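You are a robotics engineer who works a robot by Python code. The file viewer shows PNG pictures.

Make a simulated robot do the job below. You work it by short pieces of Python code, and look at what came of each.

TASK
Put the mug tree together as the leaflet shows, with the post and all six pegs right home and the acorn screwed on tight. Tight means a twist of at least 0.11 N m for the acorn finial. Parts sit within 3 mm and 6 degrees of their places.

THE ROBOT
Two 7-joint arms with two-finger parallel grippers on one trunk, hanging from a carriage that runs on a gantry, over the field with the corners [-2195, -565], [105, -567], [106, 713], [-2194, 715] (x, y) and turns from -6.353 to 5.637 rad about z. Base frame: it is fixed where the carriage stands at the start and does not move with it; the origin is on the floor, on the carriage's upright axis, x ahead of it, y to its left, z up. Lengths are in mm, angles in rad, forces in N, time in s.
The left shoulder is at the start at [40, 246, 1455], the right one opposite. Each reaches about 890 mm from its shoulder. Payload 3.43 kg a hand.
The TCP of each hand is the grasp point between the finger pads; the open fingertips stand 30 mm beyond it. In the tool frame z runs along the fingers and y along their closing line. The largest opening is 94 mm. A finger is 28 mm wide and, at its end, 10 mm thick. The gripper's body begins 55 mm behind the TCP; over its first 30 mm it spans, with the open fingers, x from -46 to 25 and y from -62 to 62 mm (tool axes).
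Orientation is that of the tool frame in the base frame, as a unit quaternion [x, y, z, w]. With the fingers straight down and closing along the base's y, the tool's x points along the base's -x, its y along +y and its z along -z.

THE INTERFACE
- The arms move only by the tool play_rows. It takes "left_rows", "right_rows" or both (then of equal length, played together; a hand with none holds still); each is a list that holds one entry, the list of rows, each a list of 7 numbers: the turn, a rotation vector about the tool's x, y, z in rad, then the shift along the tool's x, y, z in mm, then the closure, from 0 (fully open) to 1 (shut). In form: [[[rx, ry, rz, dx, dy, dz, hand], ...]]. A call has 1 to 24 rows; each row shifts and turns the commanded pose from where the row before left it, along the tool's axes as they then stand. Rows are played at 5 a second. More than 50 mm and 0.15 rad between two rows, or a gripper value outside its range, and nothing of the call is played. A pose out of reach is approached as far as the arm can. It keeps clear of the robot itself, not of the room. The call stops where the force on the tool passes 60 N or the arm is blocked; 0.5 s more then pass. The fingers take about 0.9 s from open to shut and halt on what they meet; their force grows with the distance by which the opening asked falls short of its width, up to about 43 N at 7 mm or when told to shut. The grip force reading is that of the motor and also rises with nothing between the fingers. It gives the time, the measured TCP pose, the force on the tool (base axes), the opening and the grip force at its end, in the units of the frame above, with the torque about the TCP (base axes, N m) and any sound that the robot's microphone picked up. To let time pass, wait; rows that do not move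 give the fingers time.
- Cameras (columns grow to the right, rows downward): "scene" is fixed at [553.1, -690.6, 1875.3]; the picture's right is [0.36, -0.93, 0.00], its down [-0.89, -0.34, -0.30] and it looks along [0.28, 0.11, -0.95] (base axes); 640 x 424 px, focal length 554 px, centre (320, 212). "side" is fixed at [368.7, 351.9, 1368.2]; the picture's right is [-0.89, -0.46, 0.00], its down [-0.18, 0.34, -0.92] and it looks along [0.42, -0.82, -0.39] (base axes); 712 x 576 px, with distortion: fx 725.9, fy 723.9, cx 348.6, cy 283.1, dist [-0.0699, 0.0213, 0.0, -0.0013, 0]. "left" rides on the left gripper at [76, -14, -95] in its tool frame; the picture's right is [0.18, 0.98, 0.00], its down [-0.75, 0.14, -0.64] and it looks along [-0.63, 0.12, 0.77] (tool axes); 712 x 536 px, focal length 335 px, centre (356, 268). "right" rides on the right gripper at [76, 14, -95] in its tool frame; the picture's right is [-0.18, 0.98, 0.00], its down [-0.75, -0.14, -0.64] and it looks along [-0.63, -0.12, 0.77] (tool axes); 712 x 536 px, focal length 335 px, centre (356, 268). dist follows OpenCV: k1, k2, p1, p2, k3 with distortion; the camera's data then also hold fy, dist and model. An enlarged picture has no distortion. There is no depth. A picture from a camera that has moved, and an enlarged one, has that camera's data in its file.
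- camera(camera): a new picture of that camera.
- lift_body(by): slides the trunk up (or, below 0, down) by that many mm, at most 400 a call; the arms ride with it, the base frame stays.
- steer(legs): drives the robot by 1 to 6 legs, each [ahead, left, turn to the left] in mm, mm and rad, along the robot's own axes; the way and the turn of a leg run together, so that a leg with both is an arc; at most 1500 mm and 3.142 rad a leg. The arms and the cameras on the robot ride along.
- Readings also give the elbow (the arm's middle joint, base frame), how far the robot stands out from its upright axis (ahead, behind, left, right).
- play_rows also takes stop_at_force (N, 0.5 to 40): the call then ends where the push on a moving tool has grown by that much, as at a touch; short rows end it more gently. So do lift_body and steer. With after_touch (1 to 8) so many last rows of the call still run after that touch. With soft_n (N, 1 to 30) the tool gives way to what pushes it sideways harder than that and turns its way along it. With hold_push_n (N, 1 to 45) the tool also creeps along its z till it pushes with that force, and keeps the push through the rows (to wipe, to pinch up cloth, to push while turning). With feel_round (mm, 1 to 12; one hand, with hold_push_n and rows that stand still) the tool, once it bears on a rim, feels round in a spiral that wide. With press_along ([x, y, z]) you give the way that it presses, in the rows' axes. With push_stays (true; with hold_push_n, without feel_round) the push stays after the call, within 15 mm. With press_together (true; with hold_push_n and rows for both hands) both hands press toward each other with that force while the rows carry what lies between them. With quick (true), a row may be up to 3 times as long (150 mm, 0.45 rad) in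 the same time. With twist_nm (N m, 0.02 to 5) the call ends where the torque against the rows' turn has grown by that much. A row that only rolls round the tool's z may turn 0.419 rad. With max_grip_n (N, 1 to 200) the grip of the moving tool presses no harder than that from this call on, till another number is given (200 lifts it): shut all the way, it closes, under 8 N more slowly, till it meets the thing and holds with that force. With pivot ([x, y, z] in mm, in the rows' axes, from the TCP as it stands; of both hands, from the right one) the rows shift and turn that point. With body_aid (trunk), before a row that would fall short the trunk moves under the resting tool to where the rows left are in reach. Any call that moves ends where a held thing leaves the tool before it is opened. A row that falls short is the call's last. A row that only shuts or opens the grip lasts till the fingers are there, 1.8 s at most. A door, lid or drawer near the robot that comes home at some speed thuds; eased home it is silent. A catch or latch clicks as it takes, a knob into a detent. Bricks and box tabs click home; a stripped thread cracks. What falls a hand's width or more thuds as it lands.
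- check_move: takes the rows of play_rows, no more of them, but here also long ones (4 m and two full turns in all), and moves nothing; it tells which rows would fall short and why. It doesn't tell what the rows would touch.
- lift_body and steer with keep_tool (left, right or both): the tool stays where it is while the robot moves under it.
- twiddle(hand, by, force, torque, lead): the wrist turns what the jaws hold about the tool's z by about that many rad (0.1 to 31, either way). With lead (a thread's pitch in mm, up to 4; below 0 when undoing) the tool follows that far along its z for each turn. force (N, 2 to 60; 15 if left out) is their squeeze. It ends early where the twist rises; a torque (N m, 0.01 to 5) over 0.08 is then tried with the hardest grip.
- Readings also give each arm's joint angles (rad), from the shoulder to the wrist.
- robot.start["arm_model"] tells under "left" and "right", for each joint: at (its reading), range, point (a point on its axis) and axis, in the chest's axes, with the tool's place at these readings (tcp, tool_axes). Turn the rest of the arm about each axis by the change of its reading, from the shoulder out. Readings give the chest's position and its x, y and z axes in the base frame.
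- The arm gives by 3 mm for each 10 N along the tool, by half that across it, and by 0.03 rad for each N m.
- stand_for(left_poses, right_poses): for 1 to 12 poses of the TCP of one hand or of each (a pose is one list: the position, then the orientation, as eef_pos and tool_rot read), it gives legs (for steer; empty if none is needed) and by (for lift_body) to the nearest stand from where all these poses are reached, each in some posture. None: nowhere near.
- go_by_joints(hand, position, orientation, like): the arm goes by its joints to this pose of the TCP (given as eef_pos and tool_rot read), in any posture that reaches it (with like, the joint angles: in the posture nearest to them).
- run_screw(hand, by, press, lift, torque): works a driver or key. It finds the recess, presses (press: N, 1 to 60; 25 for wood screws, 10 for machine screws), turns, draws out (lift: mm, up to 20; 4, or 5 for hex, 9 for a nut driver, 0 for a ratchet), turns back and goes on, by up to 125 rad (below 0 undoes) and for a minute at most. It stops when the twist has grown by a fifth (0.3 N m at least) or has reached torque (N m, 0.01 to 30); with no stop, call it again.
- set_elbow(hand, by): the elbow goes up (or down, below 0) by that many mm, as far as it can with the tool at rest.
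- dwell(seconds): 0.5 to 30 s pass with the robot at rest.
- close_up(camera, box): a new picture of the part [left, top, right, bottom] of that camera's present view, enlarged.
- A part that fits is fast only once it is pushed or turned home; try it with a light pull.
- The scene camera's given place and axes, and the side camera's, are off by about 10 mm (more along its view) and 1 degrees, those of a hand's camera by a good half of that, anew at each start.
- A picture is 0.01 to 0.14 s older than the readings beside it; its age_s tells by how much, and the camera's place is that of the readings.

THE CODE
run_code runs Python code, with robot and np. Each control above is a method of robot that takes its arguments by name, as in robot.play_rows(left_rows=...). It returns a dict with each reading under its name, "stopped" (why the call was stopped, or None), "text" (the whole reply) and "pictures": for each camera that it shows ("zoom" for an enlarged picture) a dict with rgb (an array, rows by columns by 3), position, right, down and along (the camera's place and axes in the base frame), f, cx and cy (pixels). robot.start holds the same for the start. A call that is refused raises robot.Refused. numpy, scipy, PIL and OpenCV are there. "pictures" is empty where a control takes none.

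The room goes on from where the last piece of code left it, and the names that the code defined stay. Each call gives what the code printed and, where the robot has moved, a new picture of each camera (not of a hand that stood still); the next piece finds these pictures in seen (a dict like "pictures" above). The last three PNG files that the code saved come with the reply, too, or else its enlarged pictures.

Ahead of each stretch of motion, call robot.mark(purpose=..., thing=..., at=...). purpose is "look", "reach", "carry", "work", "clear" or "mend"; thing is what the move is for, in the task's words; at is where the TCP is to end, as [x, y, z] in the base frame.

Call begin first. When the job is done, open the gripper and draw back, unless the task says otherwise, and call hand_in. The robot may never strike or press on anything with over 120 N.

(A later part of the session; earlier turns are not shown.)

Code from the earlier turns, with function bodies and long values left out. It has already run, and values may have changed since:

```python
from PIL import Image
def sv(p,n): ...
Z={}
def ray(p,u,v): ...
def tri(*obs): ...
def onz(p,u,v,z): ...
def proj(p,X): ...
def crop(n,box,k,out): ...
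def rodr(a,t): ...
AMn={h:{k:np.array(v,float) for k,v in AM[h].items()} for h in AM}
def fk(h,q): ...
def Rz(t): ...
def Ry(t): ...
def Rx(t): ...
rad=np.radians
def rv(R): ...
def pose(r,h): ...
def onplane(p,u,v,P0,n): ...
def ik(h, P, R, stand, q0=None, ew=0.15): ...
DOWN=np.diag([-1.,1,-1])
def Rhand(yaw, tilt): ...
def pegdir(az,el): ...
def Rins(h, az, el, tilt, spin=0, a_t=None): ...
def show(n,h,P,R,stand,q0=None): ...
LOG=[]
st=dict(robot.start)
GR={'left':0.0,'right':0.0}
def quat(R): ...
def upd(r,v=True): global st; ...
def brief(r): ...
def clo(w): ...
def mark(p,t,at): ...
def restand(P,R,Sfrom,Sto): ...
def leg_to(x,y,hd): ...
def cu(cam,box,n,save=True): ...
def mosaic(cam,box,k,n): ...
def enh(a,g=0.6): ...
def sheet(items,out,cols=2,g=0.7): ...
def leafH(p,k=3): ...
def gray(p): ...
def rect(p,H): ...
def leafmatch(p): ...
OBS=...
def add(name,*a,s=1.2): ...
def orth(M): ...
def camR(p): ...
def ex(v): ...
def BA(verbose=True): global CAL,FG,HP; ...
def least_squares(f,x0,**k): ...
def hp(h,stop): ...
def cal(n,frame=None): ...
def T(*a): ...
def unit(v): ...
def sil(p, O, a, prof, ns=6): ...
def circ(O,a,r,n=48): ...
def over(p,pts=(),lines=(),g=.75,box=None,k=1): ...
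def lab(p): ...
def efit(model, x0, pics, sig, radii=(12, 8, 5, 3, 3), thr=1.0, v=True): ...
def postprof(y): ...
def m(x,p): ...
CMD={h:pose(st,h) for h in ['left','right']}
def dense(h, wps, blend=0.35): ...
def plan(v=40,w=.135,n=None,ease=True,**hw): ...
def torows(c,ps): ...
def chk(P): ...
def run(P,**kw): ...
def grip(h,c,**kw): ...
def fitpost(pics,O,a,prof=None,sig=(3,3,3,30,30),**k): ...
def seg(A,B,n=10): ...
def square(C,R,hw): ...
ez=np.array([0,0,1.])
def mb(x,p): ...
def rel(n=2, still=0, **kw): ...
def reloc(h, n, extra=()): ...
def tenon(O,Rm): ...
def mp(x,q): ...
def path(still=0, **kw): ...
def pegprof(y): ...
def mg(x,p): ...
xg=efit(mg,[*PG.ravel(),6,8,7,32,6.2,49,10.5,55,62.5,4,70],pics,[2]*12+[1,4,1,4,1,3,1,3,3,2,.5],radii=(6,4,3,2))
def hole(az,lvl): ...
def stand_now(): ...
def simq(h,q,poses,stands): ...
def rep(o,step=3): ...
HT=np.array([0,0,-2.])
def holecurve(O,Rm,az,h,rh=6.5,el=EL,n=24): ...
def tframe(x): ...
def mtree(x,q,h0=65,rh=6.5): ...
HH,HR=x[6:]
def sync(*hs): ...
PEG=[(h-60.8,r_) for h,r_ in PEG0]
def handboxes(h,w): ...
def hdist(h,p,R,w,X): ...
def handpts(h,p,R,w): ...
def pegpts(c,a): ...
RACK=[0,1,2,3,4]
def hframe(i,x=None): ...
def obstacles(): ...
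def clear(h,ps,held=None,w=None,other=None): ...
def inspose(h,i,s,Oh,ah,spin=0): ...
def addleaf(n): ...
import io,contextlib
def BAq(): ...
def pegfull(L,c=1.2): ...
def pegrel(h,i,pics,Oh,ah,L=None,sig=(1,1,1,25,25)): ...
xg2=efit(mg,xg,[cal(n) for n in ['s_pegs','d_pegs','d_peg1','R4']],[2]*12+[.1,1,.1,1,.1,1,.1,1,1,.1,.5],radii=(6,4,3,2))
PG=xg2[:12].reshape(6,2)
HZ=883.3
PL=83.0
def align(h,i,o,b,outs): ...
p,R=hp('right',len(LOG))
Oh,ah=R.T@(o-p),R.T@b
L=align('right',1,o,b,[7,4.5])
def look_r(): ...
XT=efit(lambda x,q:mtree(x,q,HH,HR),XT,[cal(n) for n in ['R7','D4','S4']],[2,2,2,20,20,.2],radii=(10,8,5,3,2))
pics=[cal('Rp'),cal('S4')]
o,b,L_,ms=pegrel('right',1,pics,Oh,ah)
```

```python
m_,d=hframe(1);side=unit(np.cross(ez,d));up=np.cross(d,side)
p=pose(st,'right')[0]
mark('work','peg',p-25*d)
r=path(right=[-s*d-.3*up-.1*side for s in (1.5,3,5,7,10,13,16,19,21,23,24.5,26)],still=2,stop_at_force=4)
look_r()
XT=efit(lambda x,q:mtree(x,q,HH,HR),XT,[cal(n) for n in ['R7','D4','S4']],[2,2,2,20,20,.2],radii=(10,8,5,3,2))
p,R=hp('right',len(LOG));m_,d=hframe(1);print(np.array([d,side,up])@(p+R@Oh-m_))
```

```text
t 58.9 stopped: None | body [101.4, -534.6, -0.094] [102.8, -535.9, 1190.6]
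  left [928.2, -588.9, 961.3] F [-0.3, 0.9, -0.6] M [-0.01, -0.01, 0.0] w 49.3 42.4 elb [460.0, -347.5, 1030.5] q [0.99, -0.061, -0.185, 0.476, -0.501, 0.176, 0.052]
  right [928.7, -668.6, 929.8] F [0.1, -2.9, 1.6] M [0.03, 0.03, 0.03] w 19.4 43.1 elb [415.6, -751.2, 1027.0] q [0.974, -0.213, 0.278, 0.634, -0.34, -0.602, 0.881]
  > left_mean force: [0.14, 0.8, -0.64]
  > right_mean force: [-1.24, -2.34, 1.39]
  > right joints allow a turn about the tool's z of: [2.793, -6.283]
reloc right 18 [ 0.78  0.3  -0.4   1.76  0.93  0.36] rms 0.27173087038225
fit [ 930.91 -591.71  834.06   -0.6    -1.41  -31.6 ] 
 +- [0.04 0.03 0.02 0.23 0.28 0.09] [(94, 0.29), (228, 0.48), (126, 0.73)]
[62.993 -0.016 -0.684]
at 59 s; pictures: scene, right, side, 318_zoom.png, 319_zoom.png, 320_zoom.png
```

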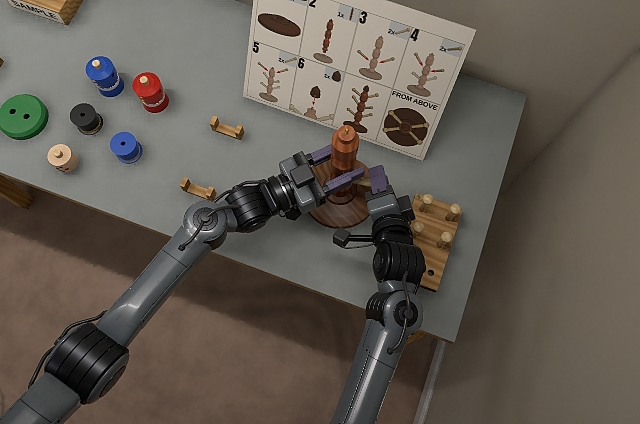

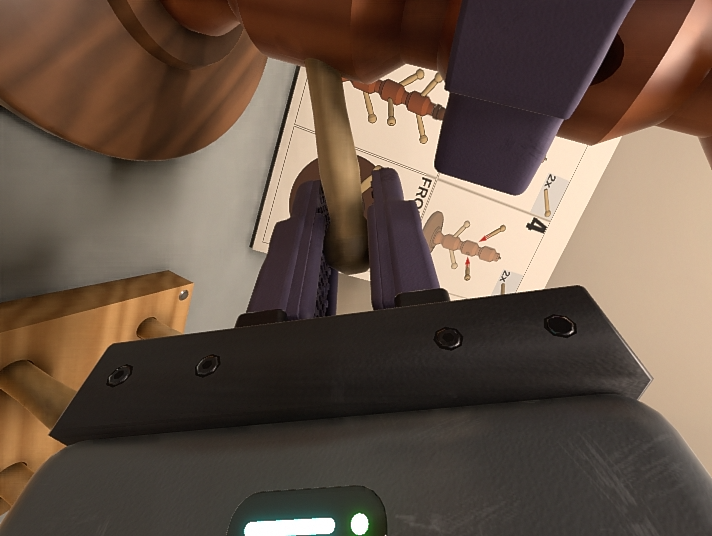

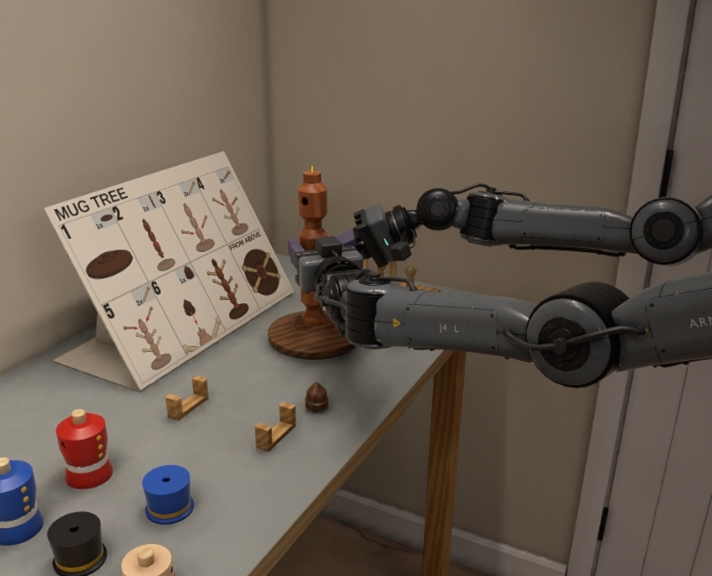

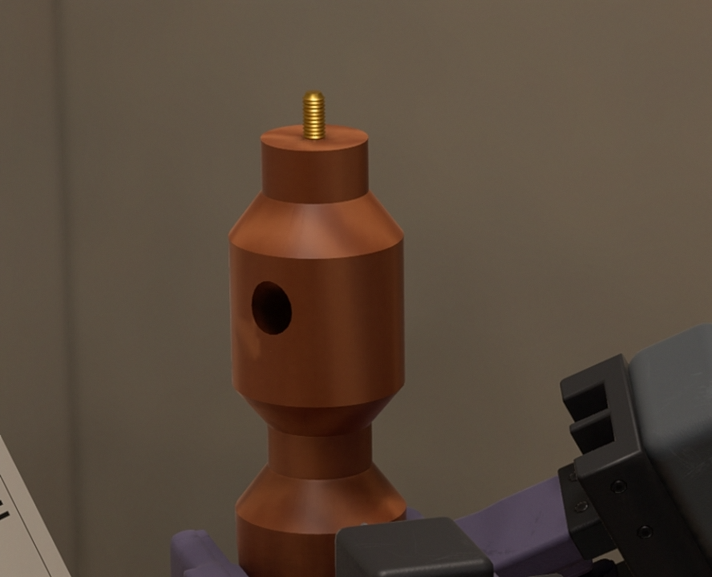

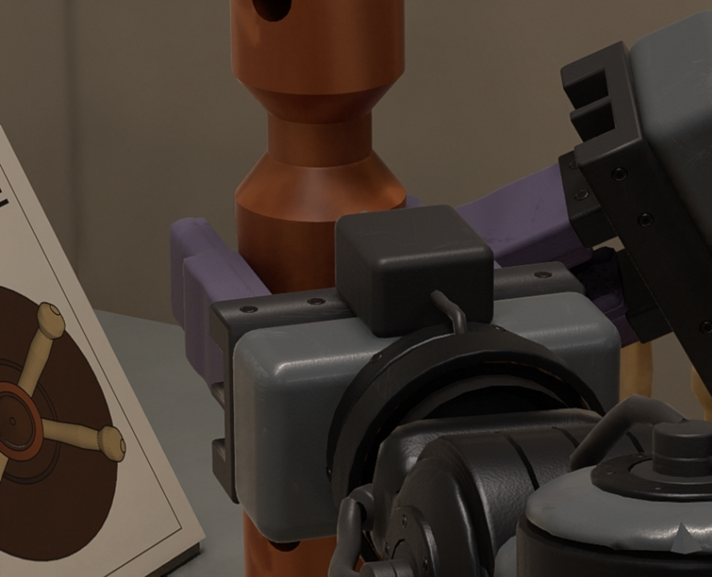

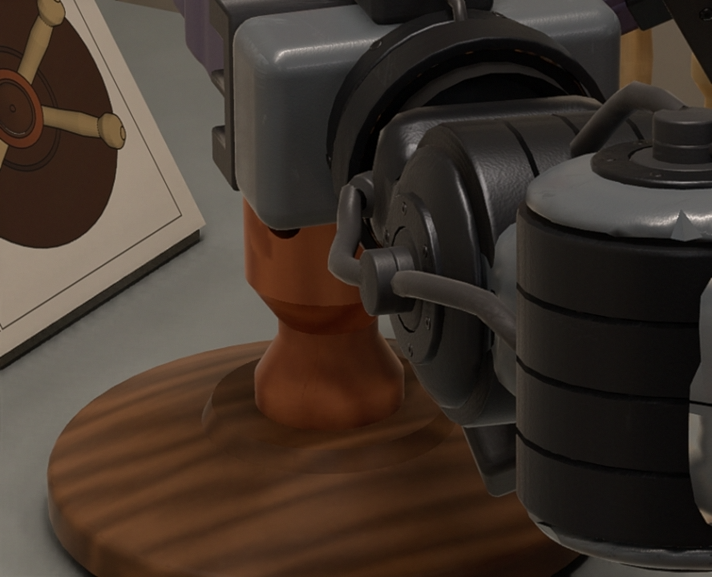

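```python
def depth(h,i,Oh):
    p,R=hp(h,len(LOG));m_,d=hframe(i);side=unit(np.cross(ez,d));print('head vs hole',(np.array([d,side,np.cross(d,side)])@(p+R@Oh-m_)).round(2))
mark('work','peg',p-1*d)
r=path(right=[-s*d for s in (2,4,6,7.5,9)],still=2,stop_at_force=15)
cu('right',[265,20,385,110],'a',False);depth('right',1,Oh)
pa=pose(st,'right')[0]
back=13.5 if not r['stopped'] else 2.5
mark('work','peg',p+2*d)
r=path(right=[s*back*d for s in (.3,.6,.8,.92,1)],still=3)
cu('right',[265,20,385,110],'b',False);depth('right',1,Oh)
sheet([Image.fromarray(enh(Z[n]['rgb'])).resize((474,357)) for n in 'ab'],'o25.png')
```

```text
t 60.6 stopped: None | body [101.4, -534.6, -0.094] [103.8, -535.4, 1190.9]
  left [928.7, -588.4, 961.4] F [-0.8, 4.8, -0.8] M [-0.01, 0.07, 0.01] w 49.3 42.4 elb [457.1, -348.0, 1028.2] q [0.986, -0.059, -0.183, 0.482, -0.503, 0.171, 0.054]
  right [932.0, -668.8, 928.2] F [-2.1, -11.9, 7.2] M [0.04, 0.06, 0.06] w 19.4 42.4 elb [415.7, -749.1, 1030.3] q [0.981, -0.215, 0.274, 0.621, -0.332, -0.595, 0.876]
  > left_mean force: [-1.26, 4.55, -0.08]
  > right_mean force: [-1.54, -11.68, 7.43]
  > right joints allow a turn about the tool's z of: [2.793, -6.283]
head vs hole [62.76  2.52 -1.92]
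t 62.3 stopped: None | body [101.4, -534.6, -0.094] [101.5, -535.8, 1190.2]
  left [928.1, -588.9, 961.4] F [-0.4, 0.5, -1.0] M [0.08, -0.06, 0.04] w 49.3 42.4 elb [461.2, -350.9, 1030.1] q [0.99, -0.061, -0.185, 0.475, -0.501, 0.176, 0.051]
  right [929.0, -672.4, 931.6] F [-0.2, 0.1, 0.3] M [0.0, 0.01, -0.06] w 19.4 43.0 elb [416.1, -749.3, 1028.3] q [0.976, -0.209, 0.279, 0.641, -0.347, -0.614, 0.883]
  > left_mean force: [-0.02, 0.24, -0.83]
  > right_mean force: [0.72, 0.09, -0.17]
  > right joints allow a turn about the tool's z of: [2.793, -6.283]
head vs hole [67.65 -0.37 -0.82]
at 62 s; pictures: scene, right, left, side, o25.png
```

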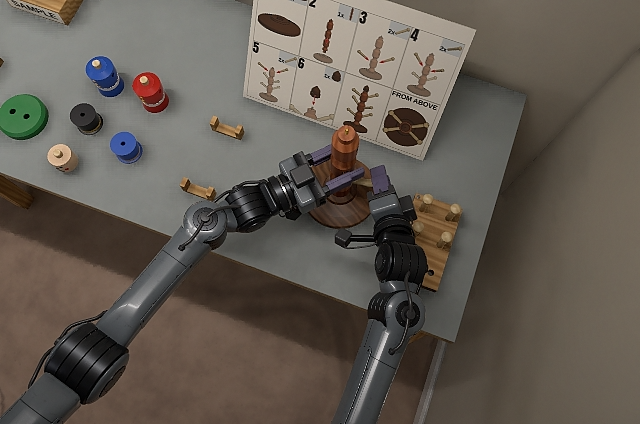

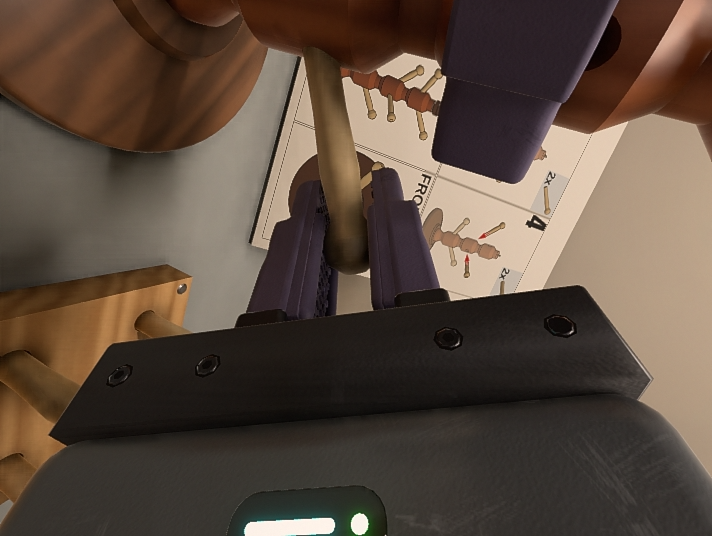

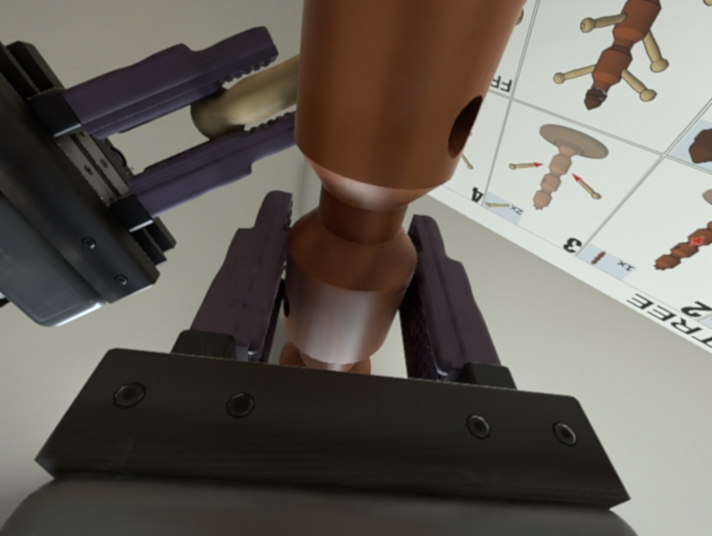

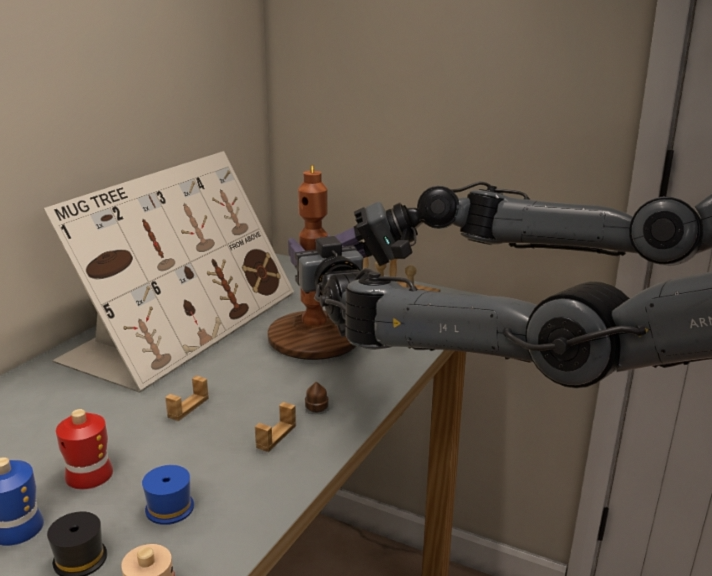

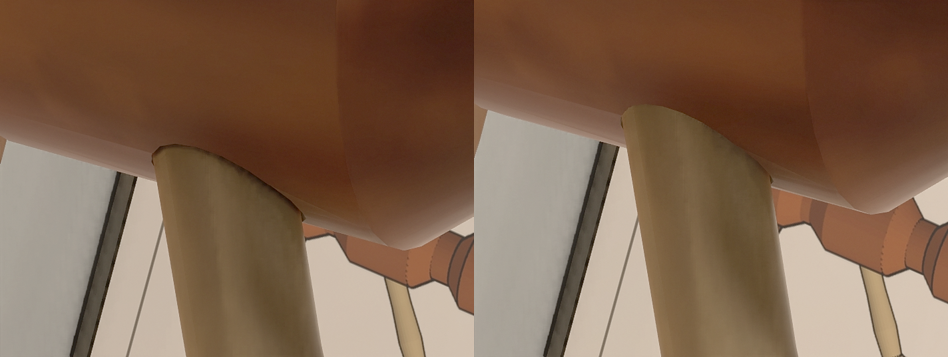

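```python
mark('work','peg',p)
r=path(right=[-s*d+.4*up for s in (2,4,5.2,6)],still=2);depth('right',1,Oh)
DONE=[1]
def pickpose(i,yaw,tilt):
    R=Rhand(rad(yaw),rad(tilt));return np.array([*PG[i],HZ])-R@HT,R
def atv(t): return -np.array([np.cos(rad(t)),0,np.sin(rad(t))])
AC=np.array([818.5,-404.7,800.5])
def keyposes():
    K={'pk2':pickpose(2,-15,45),'pk3':pickpose(3,-15,45)}
    K['88lo']=inspose('left',0,63,HT,atv(45),12);K['88up']=inspose('left',4,95,HT,atv(45),0);K['268up']=inspose('right',5,95,HT,atv(45),0)
    for sp in(45,60): K['28_%d'%sp]=inspose('left',2,94,HT,atv(35),sp)
    K['208L']=inspose('left',3,95,HT,atv(45),20);K['208R']=inspose('left',3,95,HT,atv(45),160)
    K['208r']=inspose('right',3,95,HT,atv(45),20)
    K['ac']=(AC+[0,0,35],DOWN);K['top']=(XT[:3]+[0,0,310],DOWN)
    return K
for S in [(104,-400,rad(65),1190),(104,-430,rad(80),1190),(104,-430,rad(80),1290)]:
    print(S,Rz(S[2])@[40,-246,0]+[S[0],S[1],S[3]])
    for n,(p_,R_) in keyposes().items(): show(n,'right',p_,R_,S,q0=[0.3,.9,.6,1.2,0,-1,0]) 
Image.new('RGB',(8,8)).save('z.png')
```

```text
t 63.6 stopped: None | body [101.4, -534.6, -0.094] [101.6, -536.2, 1190.3]
  left [928.3, -588.6, 961.3] F [0.5, 2.3, 0.4] M [0.04, -0.01, 0.04] w 49.3 42.7 elb [458.4, -348.8, 1028.0] q [0.988, -0.061, -0.185, 0.476, -0.501, 0.176, 0.052]
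  right [930.0, -668.3, 929.3] F [-0.6, -3.3, 2.4] M [-0.02, 0.07, 0.02] w 19.4 42.9 elb [418.2, -748.5, 1030.4] q [0.981, -0.213, 0.276, 0.623, -0.339, -0.606, 0.878]
  > left_mean force: [0.62, 2.99, -0.34]
  > right_mean force: [-1.35, -3.62, 1.84]
  > right joints allow a turn about the tool's z of: [2.793, -6.283]
head vs hole [62.93  0.52 -0.75]
(104, -400, np.float64(1.1344640137963142), 1190) [ 343.856 -467.712 1190.   ]
pk2 right err 0.0 [ 0.43  0.39  1.93  1.83  0.22 -1.39 -0.97] elb [ 534. -428.  911.] wr [ 703. -730. 1016.]
pk3 right err 0.0 [ 0.22  0.68  1.91  1.27  0.02 -1.18 -0.63] elb [ 577. -527.  949.] wr [ 823. -786. 1016.]
88lo right err 0.0 [-0.66  0.92  0.7   1.76  0.01 -1.6   0.24] elb [ 559. -675. 1027.] wr [ 806. -409. 1021.]
88up right err 0.0 [-0.61  1.1   0.89  1.85 -0.09 -1.87  0.25] elb [ 602. -654. 1070.] wr [ 804. -368. 1163.]
268up right err 25.8 [ 1.06  0.96  1.78  1.48  0.   -1.96 -0.35] elb [ 672. -461. 1101.] wr [ 794. -797. 1160.]
28_45 right err 0.0 [ 0.49  1.14  0.35  0.86 -0.07 -1.91  0.1 ] elb [ 664. -521. 1087.] wr [1005. -428. 1170.]
28_60 right err 0.0 [ 0.55  1.11  0.5   0.84 -0.03 -1.91 -0.16] elb [ 665. -513. 1088.] wr [1009. -462. 1191.]
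208L right err 71.4 [-1.1   0.68  1.69  1.39 -1.42  0.52 -0.99] elb [ 466. -767. 1083.] wr [ 772. -773. 1099.]
208R right err 0.0 [-0.25  0.3   1.33  2.2   0.23 -1.5   1.57] elb [ 431. -588.  884.] wr [ 697. -576. 1127.]
208r right err 0.0 [-0.25  0.3   1.33  2.2   0.23 -1.5   1.57] elb [ 431. -588.  884.] wr [ 697. -576. 1127.]
ac right err 29.9 [ 0.17  0.25  0.98  1.75  0.   -1.96  0.13] elb [ 474. -451.  876.] wr [ 806. -406. 1014.]
top right err 62.7 [ 1.99  1.23 -0.73  0.08  1.04 -1.96 -1.17] elb [ 674. -499. 1265.] wr [ 983. -603. 1328.]
(104, -430, np.float64(1.3962634015954636), 1190) [ 353.209 -433.325 1190.   ]
pk2 right err 0.0 [ 0.29  0.57  2.29  1.77  0.26 -1.41 -1.1 ] elb [ 563. -411.  923.] wr [ 703. -730. 1016.]
pk3 right err 0.0 [-0.08  0.74  2.36  1.21 -0.07 -1.17 -0.61] elb [ 587. -516.  957.] wr [ 823. -786. 1016.]
88lo right err 0.0 [-0.93  0.66  1.02  1.8   0.1  -1.55  0.15] elb [ 546. -662. 1027.] wr [ 806. -409. 1021.]
88up right err 0.0 [-1.    0.83  1.3   1.91  0.02 -1.83  0.16] elb [ 591. -647. 1072.] wr [ 804. -368. 1163.]
268up right err 33.4 [ 0.6   1.23  2.27  1.42 -0.   -1.96 -0.37] elb [ 682. -456. 1104.] wr [ 796. -795. 1159.]
28_45 right err 0.0 [-0.32  1.14  1.14  0.94  0.13 -1.91 -0.1 ] elb [ 665. -512. 1077.] wr [1005. -428. 1170.]
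28_60 right err 0.0 [-0.2   1.15  1.24  0.9   0.16 -1.92 -0.36] elb [ 668. -501. 1078.] wr [1009. -462. 1191.]
208L right err 100.1 [-1.1   0.35  1.88  1.43 -1.42  0.46 -1.02] elb [ 448. -733. 1059.] wr [ 752. -761. 1088.]
208R right err 0.0 [-0.18  0.24  1.7   2.18  0.3  -1.48  1.29] elb [ 450. -512.  873.] wr [ 697. -576. 1127.]
208r right err 0.0 [-0.18  0.24  1.7   2.18  0.3  -1.48  1.29] elb [ 450. -512.  873.] wr [ 697. -576. 1127.]
ac right err 33.3 [ 0.06  0.25  1.33  1.8   0.   -1.96  0.06] elb [ 471. -426.  871.] wr [ 804. -406. 1012.]
top right err 63.8 [ 0.07  1.71  1.17  0.08  1.04 -1.96 -1.23] elb [ 681. -484. 1265.] wr [ 983. -606. 1328.]
(104, -430, np.float64(1.3962634015954636), 1290) [ 353.209 -433.325 1290.   ]
pk2 right err 0.0 [ 0.36  0.58  2.5   1.6  -0.02 -1.19 -1.07] elb [ 564. -395. 1025.] wr [ 703. -730. 1016.]
pk3 right err 0.0 [-1.1   0.53  1.26  0.93 -0.47 -0.19  1.37] elb [ 505. -707. 1156.] wr [ 823. -786. 1016.]
88lo right err 0.0 [-0.95  0.73  0.78  1.63  0.04 -1.42  0.47] elb [ 562. -653. 1134.] wr [ 806. -409. 1021.]
88up right err 0.0 [-1.06  0.81  1.07  1.85  0.06 -1.73  0.4 ] elb [ 583. -655. 1173.] wr [ 804. -368. 1163.]
268up right err 7.0 [ 0.36  1.12  2.52  1.33  0.27 -1.96 -0.72] elb [ 666. -466. 1159.] wr [ 792. -803. 1164.]
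28_45 right err 0.0 [-0.22  1.04  1.01  0.86  0.12 -1.75 -0.  ] elb [ 652. -503. 1141.] wr [1005. -428. 1170.]
28_60 right err 0.0 [-0.13  1.03  1.16  0.84  0.16 -1.76 -0.3 ] elb [ 653. -494. 1140.] wr [1009. -462. 1191.]
208L right err 69.5 [-1.1   0.42  1.68  1.2  -1.42  0.47 -1.25] elb [ 470. -725. 1159.] wr [ 770. -767. 1109.]
208R right err 0.1 [-1.    0.12  1.42  2.08 -0.53 -1.08  2.95] elb [ 374. -719. 1106.] wr [ 697. -576. 1127.]
208r right err 0.1 [-1.    0.12  1.42  2.08 -0.53 -1.08  2.95] elb [ 374. -719. 1106.] wr [ 697. -576. 1127.]
ac right err 0.0 [ 0.01  0.24  1.25  1.58  0.26 -1.82 -0.11] elb [ 464. -439.  968.] wr [ 819. -405. 1026.]
top right err 104.3 [-0.12  0.9   1.72  1.31 -0.   -1.96 -0.27] elb [ 630. -509. 1107.] wr [ 926. -590. 1300.]
at 64 s; pictures: scene, right, side, z.png
```

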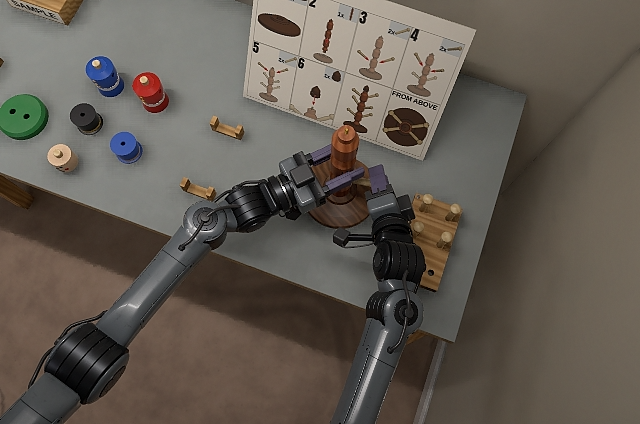

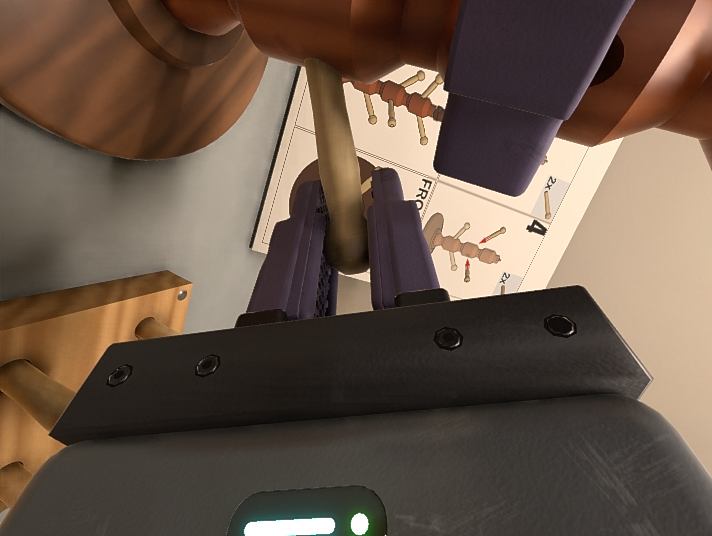

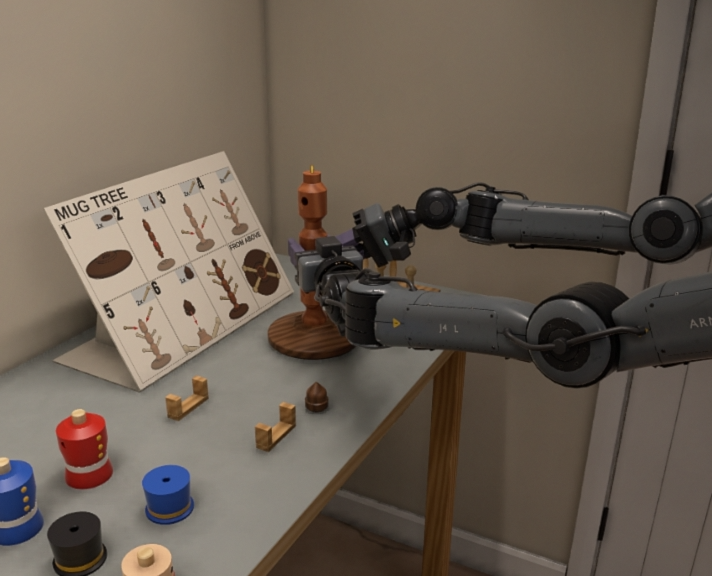

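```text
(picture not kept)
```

```python
def pegpts(c,a): return np.array([np.r_[c,11.3]]+[np.r_[c-a*s,7] for s in range(10,78,6)])
def Rmix(A,B,t): return A@ex(rv(A.T@B)*t)
def w_pick(i,yaw,tilt):
    p,R=pickpose(i,yaw,tilt);return [(p-75*R[:,2]+[0,0,12],R,clo(37)),(p,R,clo(37))]
def w_carry(p,R,k,A):
    up=[(p+[0,0,42],R)];top=np.array([p[0]-15,p[1],990])
    if k==0: V=[(top,.12),([800,-680,1010],.4),([815,-500,995],.85),(A[0]+[-25,22,14],1)]
    if k==4: V=[(top,.1),([800,-700,1090],.4),([800,-500,1120],.85),(A[0]+[-25,22,14],1)]
    if k==2: V=[(top,.08),([800,-690,1030],.25),([810,-490,1060],.55),([985,-455,1055],.92),(A[0]+[12,18,10],1)]
    if k==3: V=[(top,.15),([810,-735,1040],.8),(A[0]+[-20,-16,14],1)]
    if k==5: V=[(top,.15),(A[0]+[-4,-45,10],.95)]
    return up+[(np.array(v,float),Rmix(R,A[1],t)) for v,t in V]+[A]
def w_back(p,R,k,Rn):
    o=[(p-62*R[:,2],R,clo(37))]
    if k==0: V=[([805,-520,1000],.3),([775,-660,990],.8)]
    if k==4: V=[([805,-520,1120],.3),([790,-720,1040],.8)]
    if k==2: V=[([920,-470,1075],.25),([810,-510,1060],.55),([790,-700,1000],.9)]
    if k==3: V=[([790,-690,1020],.6)]
    if k==5: V=[]
    return o+[(np.array(v,float),Rmix(R,Rn,t),clo(37)) for v,t in V]
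def simall(h,S,q0,start,jobs,verbose=False):
    global RACK,DONE
    sv_=(dict(CMD),dict(GR),list(RACK),list(DONE));q=q0;lo,hi=AMn[h]['range'].T;CMD[h]=start;prev=None
    try:
        for (i,yaw,tilt,k,side,spin) in jobs:
            wp=w_pick(i,yaw,tilt);A=inspose(side,k,93,HT,atv(tilt),spin);B=inspose(side,k,62,HT,atv(tilt),spin)
            for nm,W in [('to',(w_back(*CMD[h],prev,wp[0][1]) if prev is not None else [])+wp),('ins',w_carry(*wp[1][:2],k,A)+[B])]:
                if nm=='to': GR[h]=clo(37)
                else: GR[h]=1.;RACK.remove(i)
                ps=plan(v=36,**{h:W})[h];o=simq(h,q,ps,S);q=o[-1][0];Q=np.array([a[0] for a in o]);mg_=np.minimum(Q-lo,hi-Q).min(0)
                X=np.concatenate([v for n,v in obstacles().items()]);arm=np.array([a[2][3]+(a[2][4]-a[2][3])*t for a in o for t in(0,.5,.75,1)])
                print(k,nm,len(ps),'err %.1f'%max(a[1] for a in o),'margin j%d %.2f'%(mg_.argmin()+1,mg_.min()),'dq %.2f'%np.abs(np.diff(Q,axis=0)).max(),'q',q.round(2),'arm %d'%(np.linalg.norm(arm[:,None]-X[None,:,:3],axis=2).min()-60),'miny %d'%min(a[2][3:,1].min() for a in o))
                if verbose: clear(h,ps[:-2] if nm=='ins' else ps,(HT,atv(tilt)) if nm=='ins' else None,other=[(np.zeros(3),np.eye(3),0)]*99)
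                CMD[h]=ps[-1][:2]
            DONE.append(k);prev=k
    finally:
        CMD.update(sv_[0]);GR.update(sv_[1]);RACK,DONE=sv_[2:]
    return q
JL=[(2,-25,45,0,'left',10),(1,-20,25,2,'left',45),(4,-25,45,3,'right',10),(0,-15,45,4,'left',0),(3,-20,30,5,'right',40)]
for S in [(104,-560,rad(-45),1190),(104,-560,rad(-45),1270)]:
    s0=(np.array([775,-660,990.]),Rhand(rad(-25),rad(40)));q0=show(str(S),'left',*s0,S,q0=[.4,.3,-.1,1.6,0,-1,0.3]);simall('left',S,q0,s0,JL)
JR=[(2,-10,40,0,'left',20),(1,-10,25,2,'left',55),(4,-10,45,3,'left',30),(0,-10,35,4,'left',10),(3,-10,40,5,'right',0)]
for S in [(104,-430,rad(45),1270)]:
    s0=(np.array([800,-760,990.]),Rhand(rad(0),rad(40)));q0=show(str(S),'right',*s0,S,q0=[.1,.6,.6,1.6,0,-1,0.3]);simall('right',S,q0,s0,JR)
```

```text
(104, -560, np.float64(-0.7853981633974483), 1190) left err 0.0 [ 0.22  0.17  0.2   2.14  0.1  -1.52  0.06] elb [ 424. -440.  872.] wr [ 643. -598. 1112.]
0 to 7 err 0.1 margin j4 0.41 dq 0.11 q [ 0.38  0.23 -0.03  1.61  0.13 -1.25  0.24] arm 133 miny -724
0 ins 17 err 0.1 margin j2 0.09 dq 0.19 q [ 1.12 -0.09  1.53  1.61  0.3  -1.44 -0.49] arm 133 miny -724
2 to 16 err 44.2 margin j2 0.02 dq 0.27 q [ 0.45 -0.1   0.29  1.45  0.35 -0.65 -0.33] arm 101 miny -722
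2 ins 22 err 18.5 margin j6 0.02 dq 0.24 q [ 1.11  0.37  0.81  0.94  0.52 -1.7  -0.4 ] arm 57 miny -722
3 to 20 err 37.2 margin j6 0.02 dq 0.20 q [ 0.63  0.21 -0.08  1.24  0.11 -1.12  0.26] arm 69 miny -780
3 ins 15 err 0.1 margin j4 0.45 dq 0.16 q [ 0.2   0.49  0.32  1.95 -0.54 -1.12 -0.48] arm 138 miny -781
4 to 16 err 0.1 margin j4 0.37 dq 0.17 q [ 0.7   0.36 -0.14  1.1   0.   -1.09  0.53] arm 49 miny -739
4 ins 20 err 0.1 margin j6 0.08 dq 0.16 q [ 1.17 -0.05  1.29  1.74  0.22 -1.64 -0.3 ] arm 48 miny -739
5 to 19 err 0.1 margin j2 0.15 dq 0.21 q [ 0.72  0.37 -0.38  1.03  0.15 -0.78  0.59] arm 92 miny -780
5 ins 14 err 0.1 margin j6 0.23 dq 0.13 q [ 0.89  0.51 -0.07  1.39 -0.54 -1.77 -0.1 ] arm 84 miny -783
(104, -560, np.float64(-0.7853981633974483), 1270) left err 0.0 [ 0.06  0.18  0.21  2.06 -0.03 -1.3   0.23] elb [ 390. -404.  940.] wr [ 643. -598. 1112.]
0 to 7 err 0.1 margin j4 0.49 dq 0.12 q [ 0.32  0.25 -0.08  1.47  0.1  -1.06  0.34] arm 148 miny -724
0 ins 17 err 40.8 margin j2 0.02 dq 0.34 q [ 1.   -0.05  1.73  1.46 -0.44 -1.32  0.04] arm 144 miny -724
2 to 16 err 62.5 margin j2 0.02 dq 0.53 q [ 0.42 -0.09  0.34  1.26  0.26 -0.46 -0.25] arm 114 miny -722
2 ins 22 err 0.1 margin j6 0.14 dq 0.25 q [ 1.05  0.34  0.96  0.88  0.46 -1.55 -0.46] arm 66 miny -722
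3 to 20 err 0.1 margin j6 0.05 dq 0.20 q [ 0.62  0.03  0.13  1.05  0.31 -0.87 -0.12] arm 78 miny -780
3 ins 15 err 0.1 margin j2 0.43 dq 0.17 q [ 0.06  0.47  0.22  1.87 -0.2  -0.94 -0.7 ] arm 163 miny -781
4 to 16 err 0.1 margin j4 0.43 dq 0.17 q [ 0.7   0.14  0.12  0.89  0.32 -0.83  0.03] arm 80 miny -739
4 ins 20 err 0.1 margin j2 0.13 dq 0.19 q [ 1.2  -0.06  1.44  1.66  0.59 -1.56 -0.83] arm 82 miny -739
5 to 19 err 42.4 margin j2 0.02 dq 0.25 q [ 0.77 -0.04  0.43  0.76  0.3  -0.36 -0.32] arm 123 miny -780
5 ins 14 err 0.1 margin j2 0.33 dq 0.14 q [ 0.85  0.52 -0.48  1.27  1.07 -1.62 -1.3 ] arm 124 miny -783
(104, -430, np.float64(0.7853981633974483), 1270) right err 0.0 [-1.1   0.72  1.14  2.   -0.66 -0.57  1.56] elb [ 334. -894. 1151.] wr [ 654. -760. 1112.]
0 to 6 err 0.1 margin j1 0.06 dq 0.12 q [-0.92  0.8   0.72  1.76 -0.27 -0.68  1.45] arm 193 miny -891
0 ins 17 err 91.1 margin j1 0.02 dq 0.32 q [-1.13  2.55  0.15  1.37 -0.93 -0.37  2.46] arm 190 miny -884
2 to 16 err 73.0 margin j1 0.02 dq 0.59 q [-1.    1.91 -0.47  1.55  0.37 -0.85  2.65] arm 173 miny -760
2 ins 22 err 151.9 margin j1 0.02 dq 0.40 q [-1.13  2.55 -0.25  0.82 -0.58  0.76  2.73] arm 134 miny -758
3 to 21 err 78.9 margin j1 0.02 dq 0.43 q [ 0.24  1.77 -1.31  1.45 -0.01 -0.31  2.42] arm 139 miny -818
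3 ins 26 err 0.1 margin j5 0.26 dq 0.15 q [-0.53  1.95 -0.76  1.22  0.87  0.81  0.33] arm 197 miny -925
4 to 26 err 0.1 margin j5 0.35 dq 0.17 q [ 0.32  1.6  -1.21  1.33 -0.01 -0.47  2.27] arm 116 miny -874
4 ins 20 err 9.9 margin j2 0.02 dq 0.48 q [-0.94  2.46  0.21  1.57 -1.18 -0.54  2.46] arm 120 miny -824
5 to 19 err 5.0 margin j5 0.02 dq 0.34 q [ 0.25  1.63 -1.2   1.22 -0.03 -0.27  2.32] arm 151 miny -817
5 ins 13 err 0.1 margin j7 0.02 dq 0.12 q [ 0.72  1.94 -1.49  1.6   0.43  0.12  2.95] arm 155 miny -858
at 64 s; pictures: none, as the robot has not moved
```

```python
JL=[(2,-35,45,0,'left',0),(1,-33,25,2,'left',45),(4,-30,45,3,'right',10),(0,-22,45,4,'left',-5),(3,-25,30,5,'right',40)]
for S in [(104,-530,rad(-45),1190),(104,-530,rad(-45),1240)]:
    s0=(np.array([790,-640,985.]),Rhand(rad(-35),rad(35)));q0=show(str(S),'left',*s0,S,q0=[.4,.3,-.1,1.6,0,-1,0.3]);simall('left',S,q0,s0,JL,verbose=S[3]==1190)
SB=np.array([104,-530,rad(-45),1190]);Sa=np.array(stand_now())
sync();p,R=CMD['right']
park=restand([450,-800,850],Rhand(rad(12),rad(25)),SB,Sa);print(park[0])
P=plan(right=[(p-75*R[:,2],R,clo(28)),([740,-700,975],Rmix(R,park[1],.5)),(*park,clo(28))])
clear('right',P['right']);o=simq('right',st['right_joint angles'],P['right'],Sa);rep(o,5)
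print([restand(x,np.eye(3),Sa,SB)[0].round() for x in o[-1][2][[1,3,4,5]]])
```

```text
(104, -530, np.float64(-0.7853981633974483), 1190) left err 0.0 [ 0.36 -0.22  0.51  2.09  0.07 -1.4  -0.5 ] elb [ 366. -528.  887.] wr [ 663. -551. 1094.]
0 to 7 err 0.0 margin j2 0.24 dq 0.14 q [ 0.45 -0.01  0.17  1.55  0.21 -1.2  -0.24] arm 137 miny -710
left {'rack': (7, 4, 5), 'post': (91, 0, 2), 'pegs': (82, 6, 0), 'leaf': (199, 6, 2), 'table': (29, 6, 5), 'hand': (1242, 0, 8)}
0 ins 17 err 13.0 margin j2 0.02 dq 0.19 q [ 1.3  -0.08  1.71  1.58  0.48 -1.42 -0.98] arm 139 miny -710
left {'rack': (11, 0, 2), 'peg-rack': (39, 0), 'post': (46, 14, 5), 'peg-post': (11, 14), 'pegs': (85, 0, 0), 'peg-pegs': (40, 14), 'leaf': (148, 14, 2), 'peg-leaf': (163, 14), 'table': (45, 0, 5), 'hand': (1229, 11, 13), 'peg-hand': (1311, 10)}
2 to 16 err 232.5 margin j2 0.02 dq 0.62 q [ 0.57 -0.25  0.61  1.41  0.02 -0.7  -0.56] arm 96 miny -698
left {'rack': (4, 15, 2), 'post': (21, 0, 5), 'pegs': (7, 0, 5), 'leaf': (145, 0, 2), 'table': (24, 15, 8), 'hand': (1219, 2, 13)}
2 ins 22 err 11.0 margin j6 0.02 dq 0.24 q [ 1.12  0.33  0.8   0.93  0.51 -1.66 -0.36] arm 61 miny -698
left {'rack': (12, 0, 2), 'peg-rack': (36, 0), 'post': (50, 19, 8), 'peg-post': (11, 19), 'pegs': (41, 0, 0), 'peg-pegs': (58, 17), 'leaf': (108, 19, 2), 'peg-leaf': (133, 19), 'table': (40, 0, 8), 'hand': (1279, 0, 8), 'peg-hand': (1310, 11)}
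3 to 20 err 29.7 margin j6 0.02 dq 0.20 q [ 0.69  0.14 -0.02  1.14  0.1  -1.07  0.13] arm 72 miny -773
left {'rack': (7, 17, 5), 'post': (26, 0, 0), 'pegs': (7, 0, 2), 'leaf': (129, 0, 2), 'table': (29, 19, 2), 'hand': (1297, 10, 8)}
3 ins 15 err 0.1 margin j4 0.50 dq 0.14 q [ 0.25  0.52  0.19  1.91 -0.41 -1.14 -0.5 ] arm 141 miny -774
left {'rack': (10, 0, 2), 'peg-rack': (39, 0), 'post': (48, 12, 2), 'peg-post': (10, 12), 'pegs': (83, 12, 5), 'peg-pegs': (40, 12), 'leaf': (177, 0, 2), 'peg-leaf': (185, 0), 'table': (44, 0, 2), 'hand': (1316, 12, 13), 'peg-hand': (1400, 0)}
4 to 16 err 0.1 margin j4 0.40 dq 0.15 q [ 0.75  0.26 -0.03  1.02  0.04 -1.03  0.29] arm 45 miny -728
left {'rack': (7, 13, 2), 'post': (23, 0, 2), 'pegs': (7, 0, 2), 'leaf': (94, 15, 2), 'table': (29, 15, 2), 'hand': (1289, 5, 8)}
4 ins 20 err 0.1 margin j6 0.13 dq 0.16 q [ 1.23 -0.11  1.34  1.73  0.27 -1.6  -0.47] arm 44 miny -728
left {'rack': (20, 0, 5), 'peg-rack': (34, 2), 'post': (56, 17, 5), 'peg-post': (11, 17), 'pegs': (16, 0, 0), 'peg-pegs': (64, 10), 'leaf': (107, 0, 2), 'peg-leaf': (109, 0), 'table': (45, 0, 5), 'hand': (1324, 13, 13), 'peg-hand': (1394, 12)}
5 to 19 err 0.1 margin j2 0.08 dq 0.20 q [ 0.76  0.22 -0.16  0.93  0.16 -0.68  0.29] arm 90 miny -771
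left {'rack': (7, 16, 2), 'post': (31, 0, 5), 'pegs': (7, 0, 2), 'leaf': (118, 18, 2), 'table': (14, 18, 8), 'hand': (1313, 8, 8)}
5 ins 13 err 0.1 margin j6 0.26 dq 0.15 q [ 0.94  0.52 -0.24  1.34 -0.22 -1.75 -0.29] arm 84 miny -775
left {'post': (68, 10, 2), 'peg-post': (13, 10), 'pegs': (64, 0, 0), 'peg-pegs': (42, 10), 'leaf': (131, 0, 2), 'peg-leaf': (135, 0), 'table': (30, 0, 8), 'hand': (1353, 0, 8), 'peg-hand': (1438, 0)}
(104, -530, np.float64(-0.7853981633974483), 1240) left err 0.0 [ 0.09  0.59  0.19  2.01 -0.81 -1.02  1.15] elb [ 483. -287.  966.] wr [ 662. -551. 1094.]
0 to 7 err 0.0 margin j4 0.54 dq 0.14 q [ 0.48  0.53 -0.31  1.44 -0.49 -0.97  1.  ] arm 141 miny -710
0 ins 17 err 0.1 margin j5 0.11 dq 0.17 q [ 0.34  0.26  0.93  1.4  -0.99 -0.59  1.32] arm 114 miny -710
2 to 16 err 0.1 margin j5 0.25 dq 0.28 q [ 0.39  0.21  0.02  1.3   0.01 -0.58  0.21] arm 95 miny -698
2 ins 22 err 0.1 margin j2 0.06 dq 0.23 q [ 1.02  0.32  0.98  0.94 -0.21 -1.59  0.19] arm 85 miny -698
3 to 20 err 0.1 margin j6 0.02 dq 0.19 q [ 0.7   0.31 -0.28  1.04 -0.17 -0.93  0.62] arm 95 miny -773
3 ins 15 err 0.1 margin j4 0.54 dq 0.15 q [ 0.34  1.12 -0.42  1.87 -0.33 -0.93  0.21] arm 133 miny -774
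4 to 16 err 0.1 margin j4 0.45 dq 0.16 q [ 0.8   0.45 -0.41  0.89 -0.28 -0.85  0.9 ] arm 21 miny -728
4 ins 20 err 41.8 margin j2 0.02 dq 0.31 q [ 1.27 -0.08  1.7   1.65 -0.79 -1.55  0.23] arm 24 miny -728
5 to 19 err 22.9 margin j2 0.02 dq 0.67 q [ 0.82  0.37 -0.58  0.78  0.06 -0.59  0.79] arm 71 miny -771
5 ins 13 err 0.0 margin j6 0.33 dq 0.14 q [ 0.93  0.51 -0.16  1.25 -0.86 -1.67  0.28] arm 65 miny -775
[ 540.299 -523.581  850.3  ]
right {'rack': (39, 0, 0), 'post': (31, 0, 2), 'pegs': (-2, 0, 2), 'leaf': (156, 0, 5), 'table': (78, 0, 5), 'hand': (13, 0, 2)}
0 [ 0.9  -0.23  0.27  0.79 -0.37 -0.69  0.91] e0.0 elb [ 403. -743. 1009.] j5 [ 687. -767. 1004.] j6 [ 761. -749. 1020.]
5 [ 0.58 -0.25  0.38  1.46 -1.03 -0.94  0.92] e0.0 elb [ 331. -732.  930.] j5 [ 584. -840. 1002.] j6 [ 636. -798. 1042.]
10 [ 0.23 -0.3   0.25  1.81 -1.3  -0.86  0.62] e0.0 elb [ 230. -701.  880.] j5 [ 485. -802.  956.] j6 [ 523. -742.  989.]
15 [-0.16 -0.35 -0.01  1.95 -1.09 -0.84  0.02] e0.0 elb [ 111. -667.  871.] j5 [ 390. -716.  900.] j6 [ 433. -659.  931.]
[array([ -42., -732., 1190.]), array([  28., -636.,  871.]), array([ 212., -852.,  899.]), array([ 282., -836.,  930.])]
at 64 s; pictures: none, as the robot has not moved
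```

```python
SB=np.array([103,-540,rad(-46),1190])
sync();p,R=CMD['right'];pl,Rl=CMD['left']
park=restand([470,-850,860],Rhand(rad(3),rad(25)),SB,Sa)
GR['right']=clo(28)
PR=plan(right=[(p-80*R[:,2],R),([740,-725,965],Rmix(R,park[1],.5)),park])['right']
PR=[(p-5*R[:,2],R,clo(28))]+PR
s0=(np.array([790,-610,975.]),Rhand(rad(-35),rad(30)))
GR['left']=clo(70)
PLf=plan(v=26,left=[(pl-85*Rl[:,2],Rl),([825,-545,970],Rmix(Rl,s0[1],.5),clo(70)),(*s0,clo(37))])['left']
PLf=[(pl,Rl,1.)]*3+[(pl,Rl,clo(70))]*4+PLf
n=max(len(PR),len(PLf));PR+=[PR[-1]]*(n-len(PR));PLf+=[PLf[-1]]*(n-len(PLf))
clear('right',PR,other=[(a,b,min(g,clo(49))) for a,b,g in PLf]);clear('left',PLf[4:],other=PR[4:])
o=simq('right',st['right_joint angles'],PR,Sa);rep(o,30)
o=simq('left',st['left_joint angles'],PLf+[s0]*10,[Sa]*n+[Sa+(SB-Sa)*t for t in np.linspace(0,1,10)]);rep(o,9)
simall('left',SB,o[-1][0],s0,JL)
P={'left':PLf,'right':PR};chk(P)
mark('clear','peg',park[0])
r=grip('right',clo(28))
r=run(P)
cu('side',[250,230,400,351],'d',False);cu('scene',[290,120,430,213],'s',False);sheet(['d','s'],'o26.png')
```

```text
right {'rack': (34, 0, 0), 'post': (28, 0, 2), 'pegs': (2, 0, 3), 'leaf': (143, 0, 5), 'table': (69, 0, 5), 'hand': (9, 0, 3)}
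left {'rack': (129, 0, 5), 'post': (12, 0, 6), 'pegs': (21, 0, 5), 'leaf': (143, 0, 2), 'table': (31, 0, 8), 'hand': (62, 10, 8)}
0 [ 0.96 -0.22  0.27  0.67 -0.35 -0.63  0.88] e0.0 elb [ 413. -748. 1024.] j5 [ 697. -762. 1003.] j6 [ 772. -744. 1014.]
16 [-0.11 -0.28 -0.13  1.92 -0.79 -0.83 -0.01] e0.0 elb [ 124. -689.  864.] j5 [ 405. -701.  910.] j6 [ 457. -651.  941.]
0 [ 0.99 -0.06 -0.18  0.48 -0.5   0.18  0.05] e0.0 elb [ 460. -348. 1030.] j5 [ 732. -408.  969.] j6 [ 789. -460.  957.]
9 [ 0.71  0.01 -0.11  0.96 -0.57 -0.02  0.12] e0.0 elb [ 409. -319.  954.] j5 [ 689. -367.  952.] j6 [ 746. -420.  956.]
18 [ 0.55 -0.02 -0.23  1.58 -0.49 -1.01  0.39] e0.0 elb [ 380. -350.  917.] j5 [ 615. -457. 1038.] j6 [ 655. -516. 1070.]
26 [ 0.25  0.05  0.72  2.1  -1.14 -1.15  0.71] e0.0 elb [ 409. -446.  869.] j5 [ 637. -446. 1039.] j6 [ 655. -516. 1070.]
0 to 8 err 0.1 margin j5 0.38 dq 0.12 q [ 0.42  0.37 -0.    1.56 -0.54 -1.15  0.77] arm 132 miny -710
0 ins 17 err 23.8 margin j2 0.02 dq 0.32 q [ 1.14 -0.04  1.8   1.55 -0.73 -1.43  0.14] arm 104 miny -710
2 to 16 err 12.1 margin j2 0.02 dq 0.67 q [ 0.4   0.09  0.24  1.45 -0.03 -0.72 -0.01] arm 84 miny -698
2 ins 22 err 8.1 margin j6 0.02 dq 0.23 q [ 1.07  0.34  0.9   1.01  0.09 -1.69 -0.03] arm 69 miny -698
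3 to 20 err 34.4 margin j6 0.02 dq 0.18 q [ 0.65  0.22 -0.05  1.2  -0.04 -1.09  0.31] arm 80 miny -773
3 ins 15 err 0.1 margin j4 0.48 dq 0.12 q [ 0.2   0.64  0.2   1.93 -0.54 -1.1  -0.28] arm 138 miny -774
4 to 16 err 0.1 margin j4 0.40 dq 0.17 q [ 0.71  0.37 -0.09  1.07 -0.14 -1.04  0.53] arm 31 miny -728
4 ins 20 err 0.1 margin j2 0.09 dq 0.17 q [ 1.25 -0.08  1.43  1.74 -0.01 -1.63 -0.28] arm 31 miny -728
5 to 19 err 0.1 margin j2 0.02 dq 0.24 q [ 0.73  0.36 -0.31  1.    0.07 -0.73  0.53] arm 78 miny -771
5 ins 13 err 0.0 margin j6 0.24 dq 0.15 q [ 0.92  0.51 -0.1   1.35 -0.57 -1.77 -0.06] arm 70 miny -775
rows 17 every row is in reach
t 64.9 stopped: None | body [101.4, -534.6, -0.094] [101.5, -535.9, 1190.2]
  left [928.1, -589.0, 961.4] F [0.5, 0.9, -0.1] M [0.02, -0.05, 0.02] w 49.3 42.3 elb [459.7, -349.8, 1030.4] q [0.99, -0.061, -0.187, 0.475, -0.501, 0.176, 0.051]
  right [929.5, -667.6, 929.9] F [-1.0, 0.7, 0.4] M [0.01, -0.01, -0.03] w 28.3 0.0 elb [418.2, -748.5, 1030.4] q [0.981, -0.213, 0.276, 0.625, -0.339, -0.606, 0.878]
  > left_mean force: [0.48, 1.0, -0.54]
  > right_mean force: [-0.01, -0.68, 0.43]
  > right joints allow a turn about the tool's z of: [2.793, -6.283]
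t 68.8 stopped: None | body [101.4, -534.6, -0.094] [101.6, -535.8, 1190.3]
  left [790.0, -611.3, 974.6] F [-0.1, 0.6, 0.1] M [0.0, 0.0, -0.02] w 36.8 0.0 elb [373.8, -348.9, 926.7] q [0.597, -0.073, -0.305, 1.492, -0.456, -0.976, 0.368]
  right [583.0, -528.6, 859.7] F [-0.7, 0.0, -0.1] M [-0.04, 0.01, -0.03] w 28.3 0.0 elb [129.5, -740.5, 854.4] q [-0.065, -0.101, -0.269, 1.936, -0.674, -0.766, 0.12]
  > left joints allow a turn about the tool's z of: [5.411, -0.524]
  > right joints allow a turn about the tool's z of: [0.175, -4.538]
  off left [ 0.  -1.3 -0.4] [ 3. -2. -4.]
  off right [ 1.   4.  -0.6] [ 1. -2. -6.]
at 69 s; pictures: scene, right, left, side, o26.png
```

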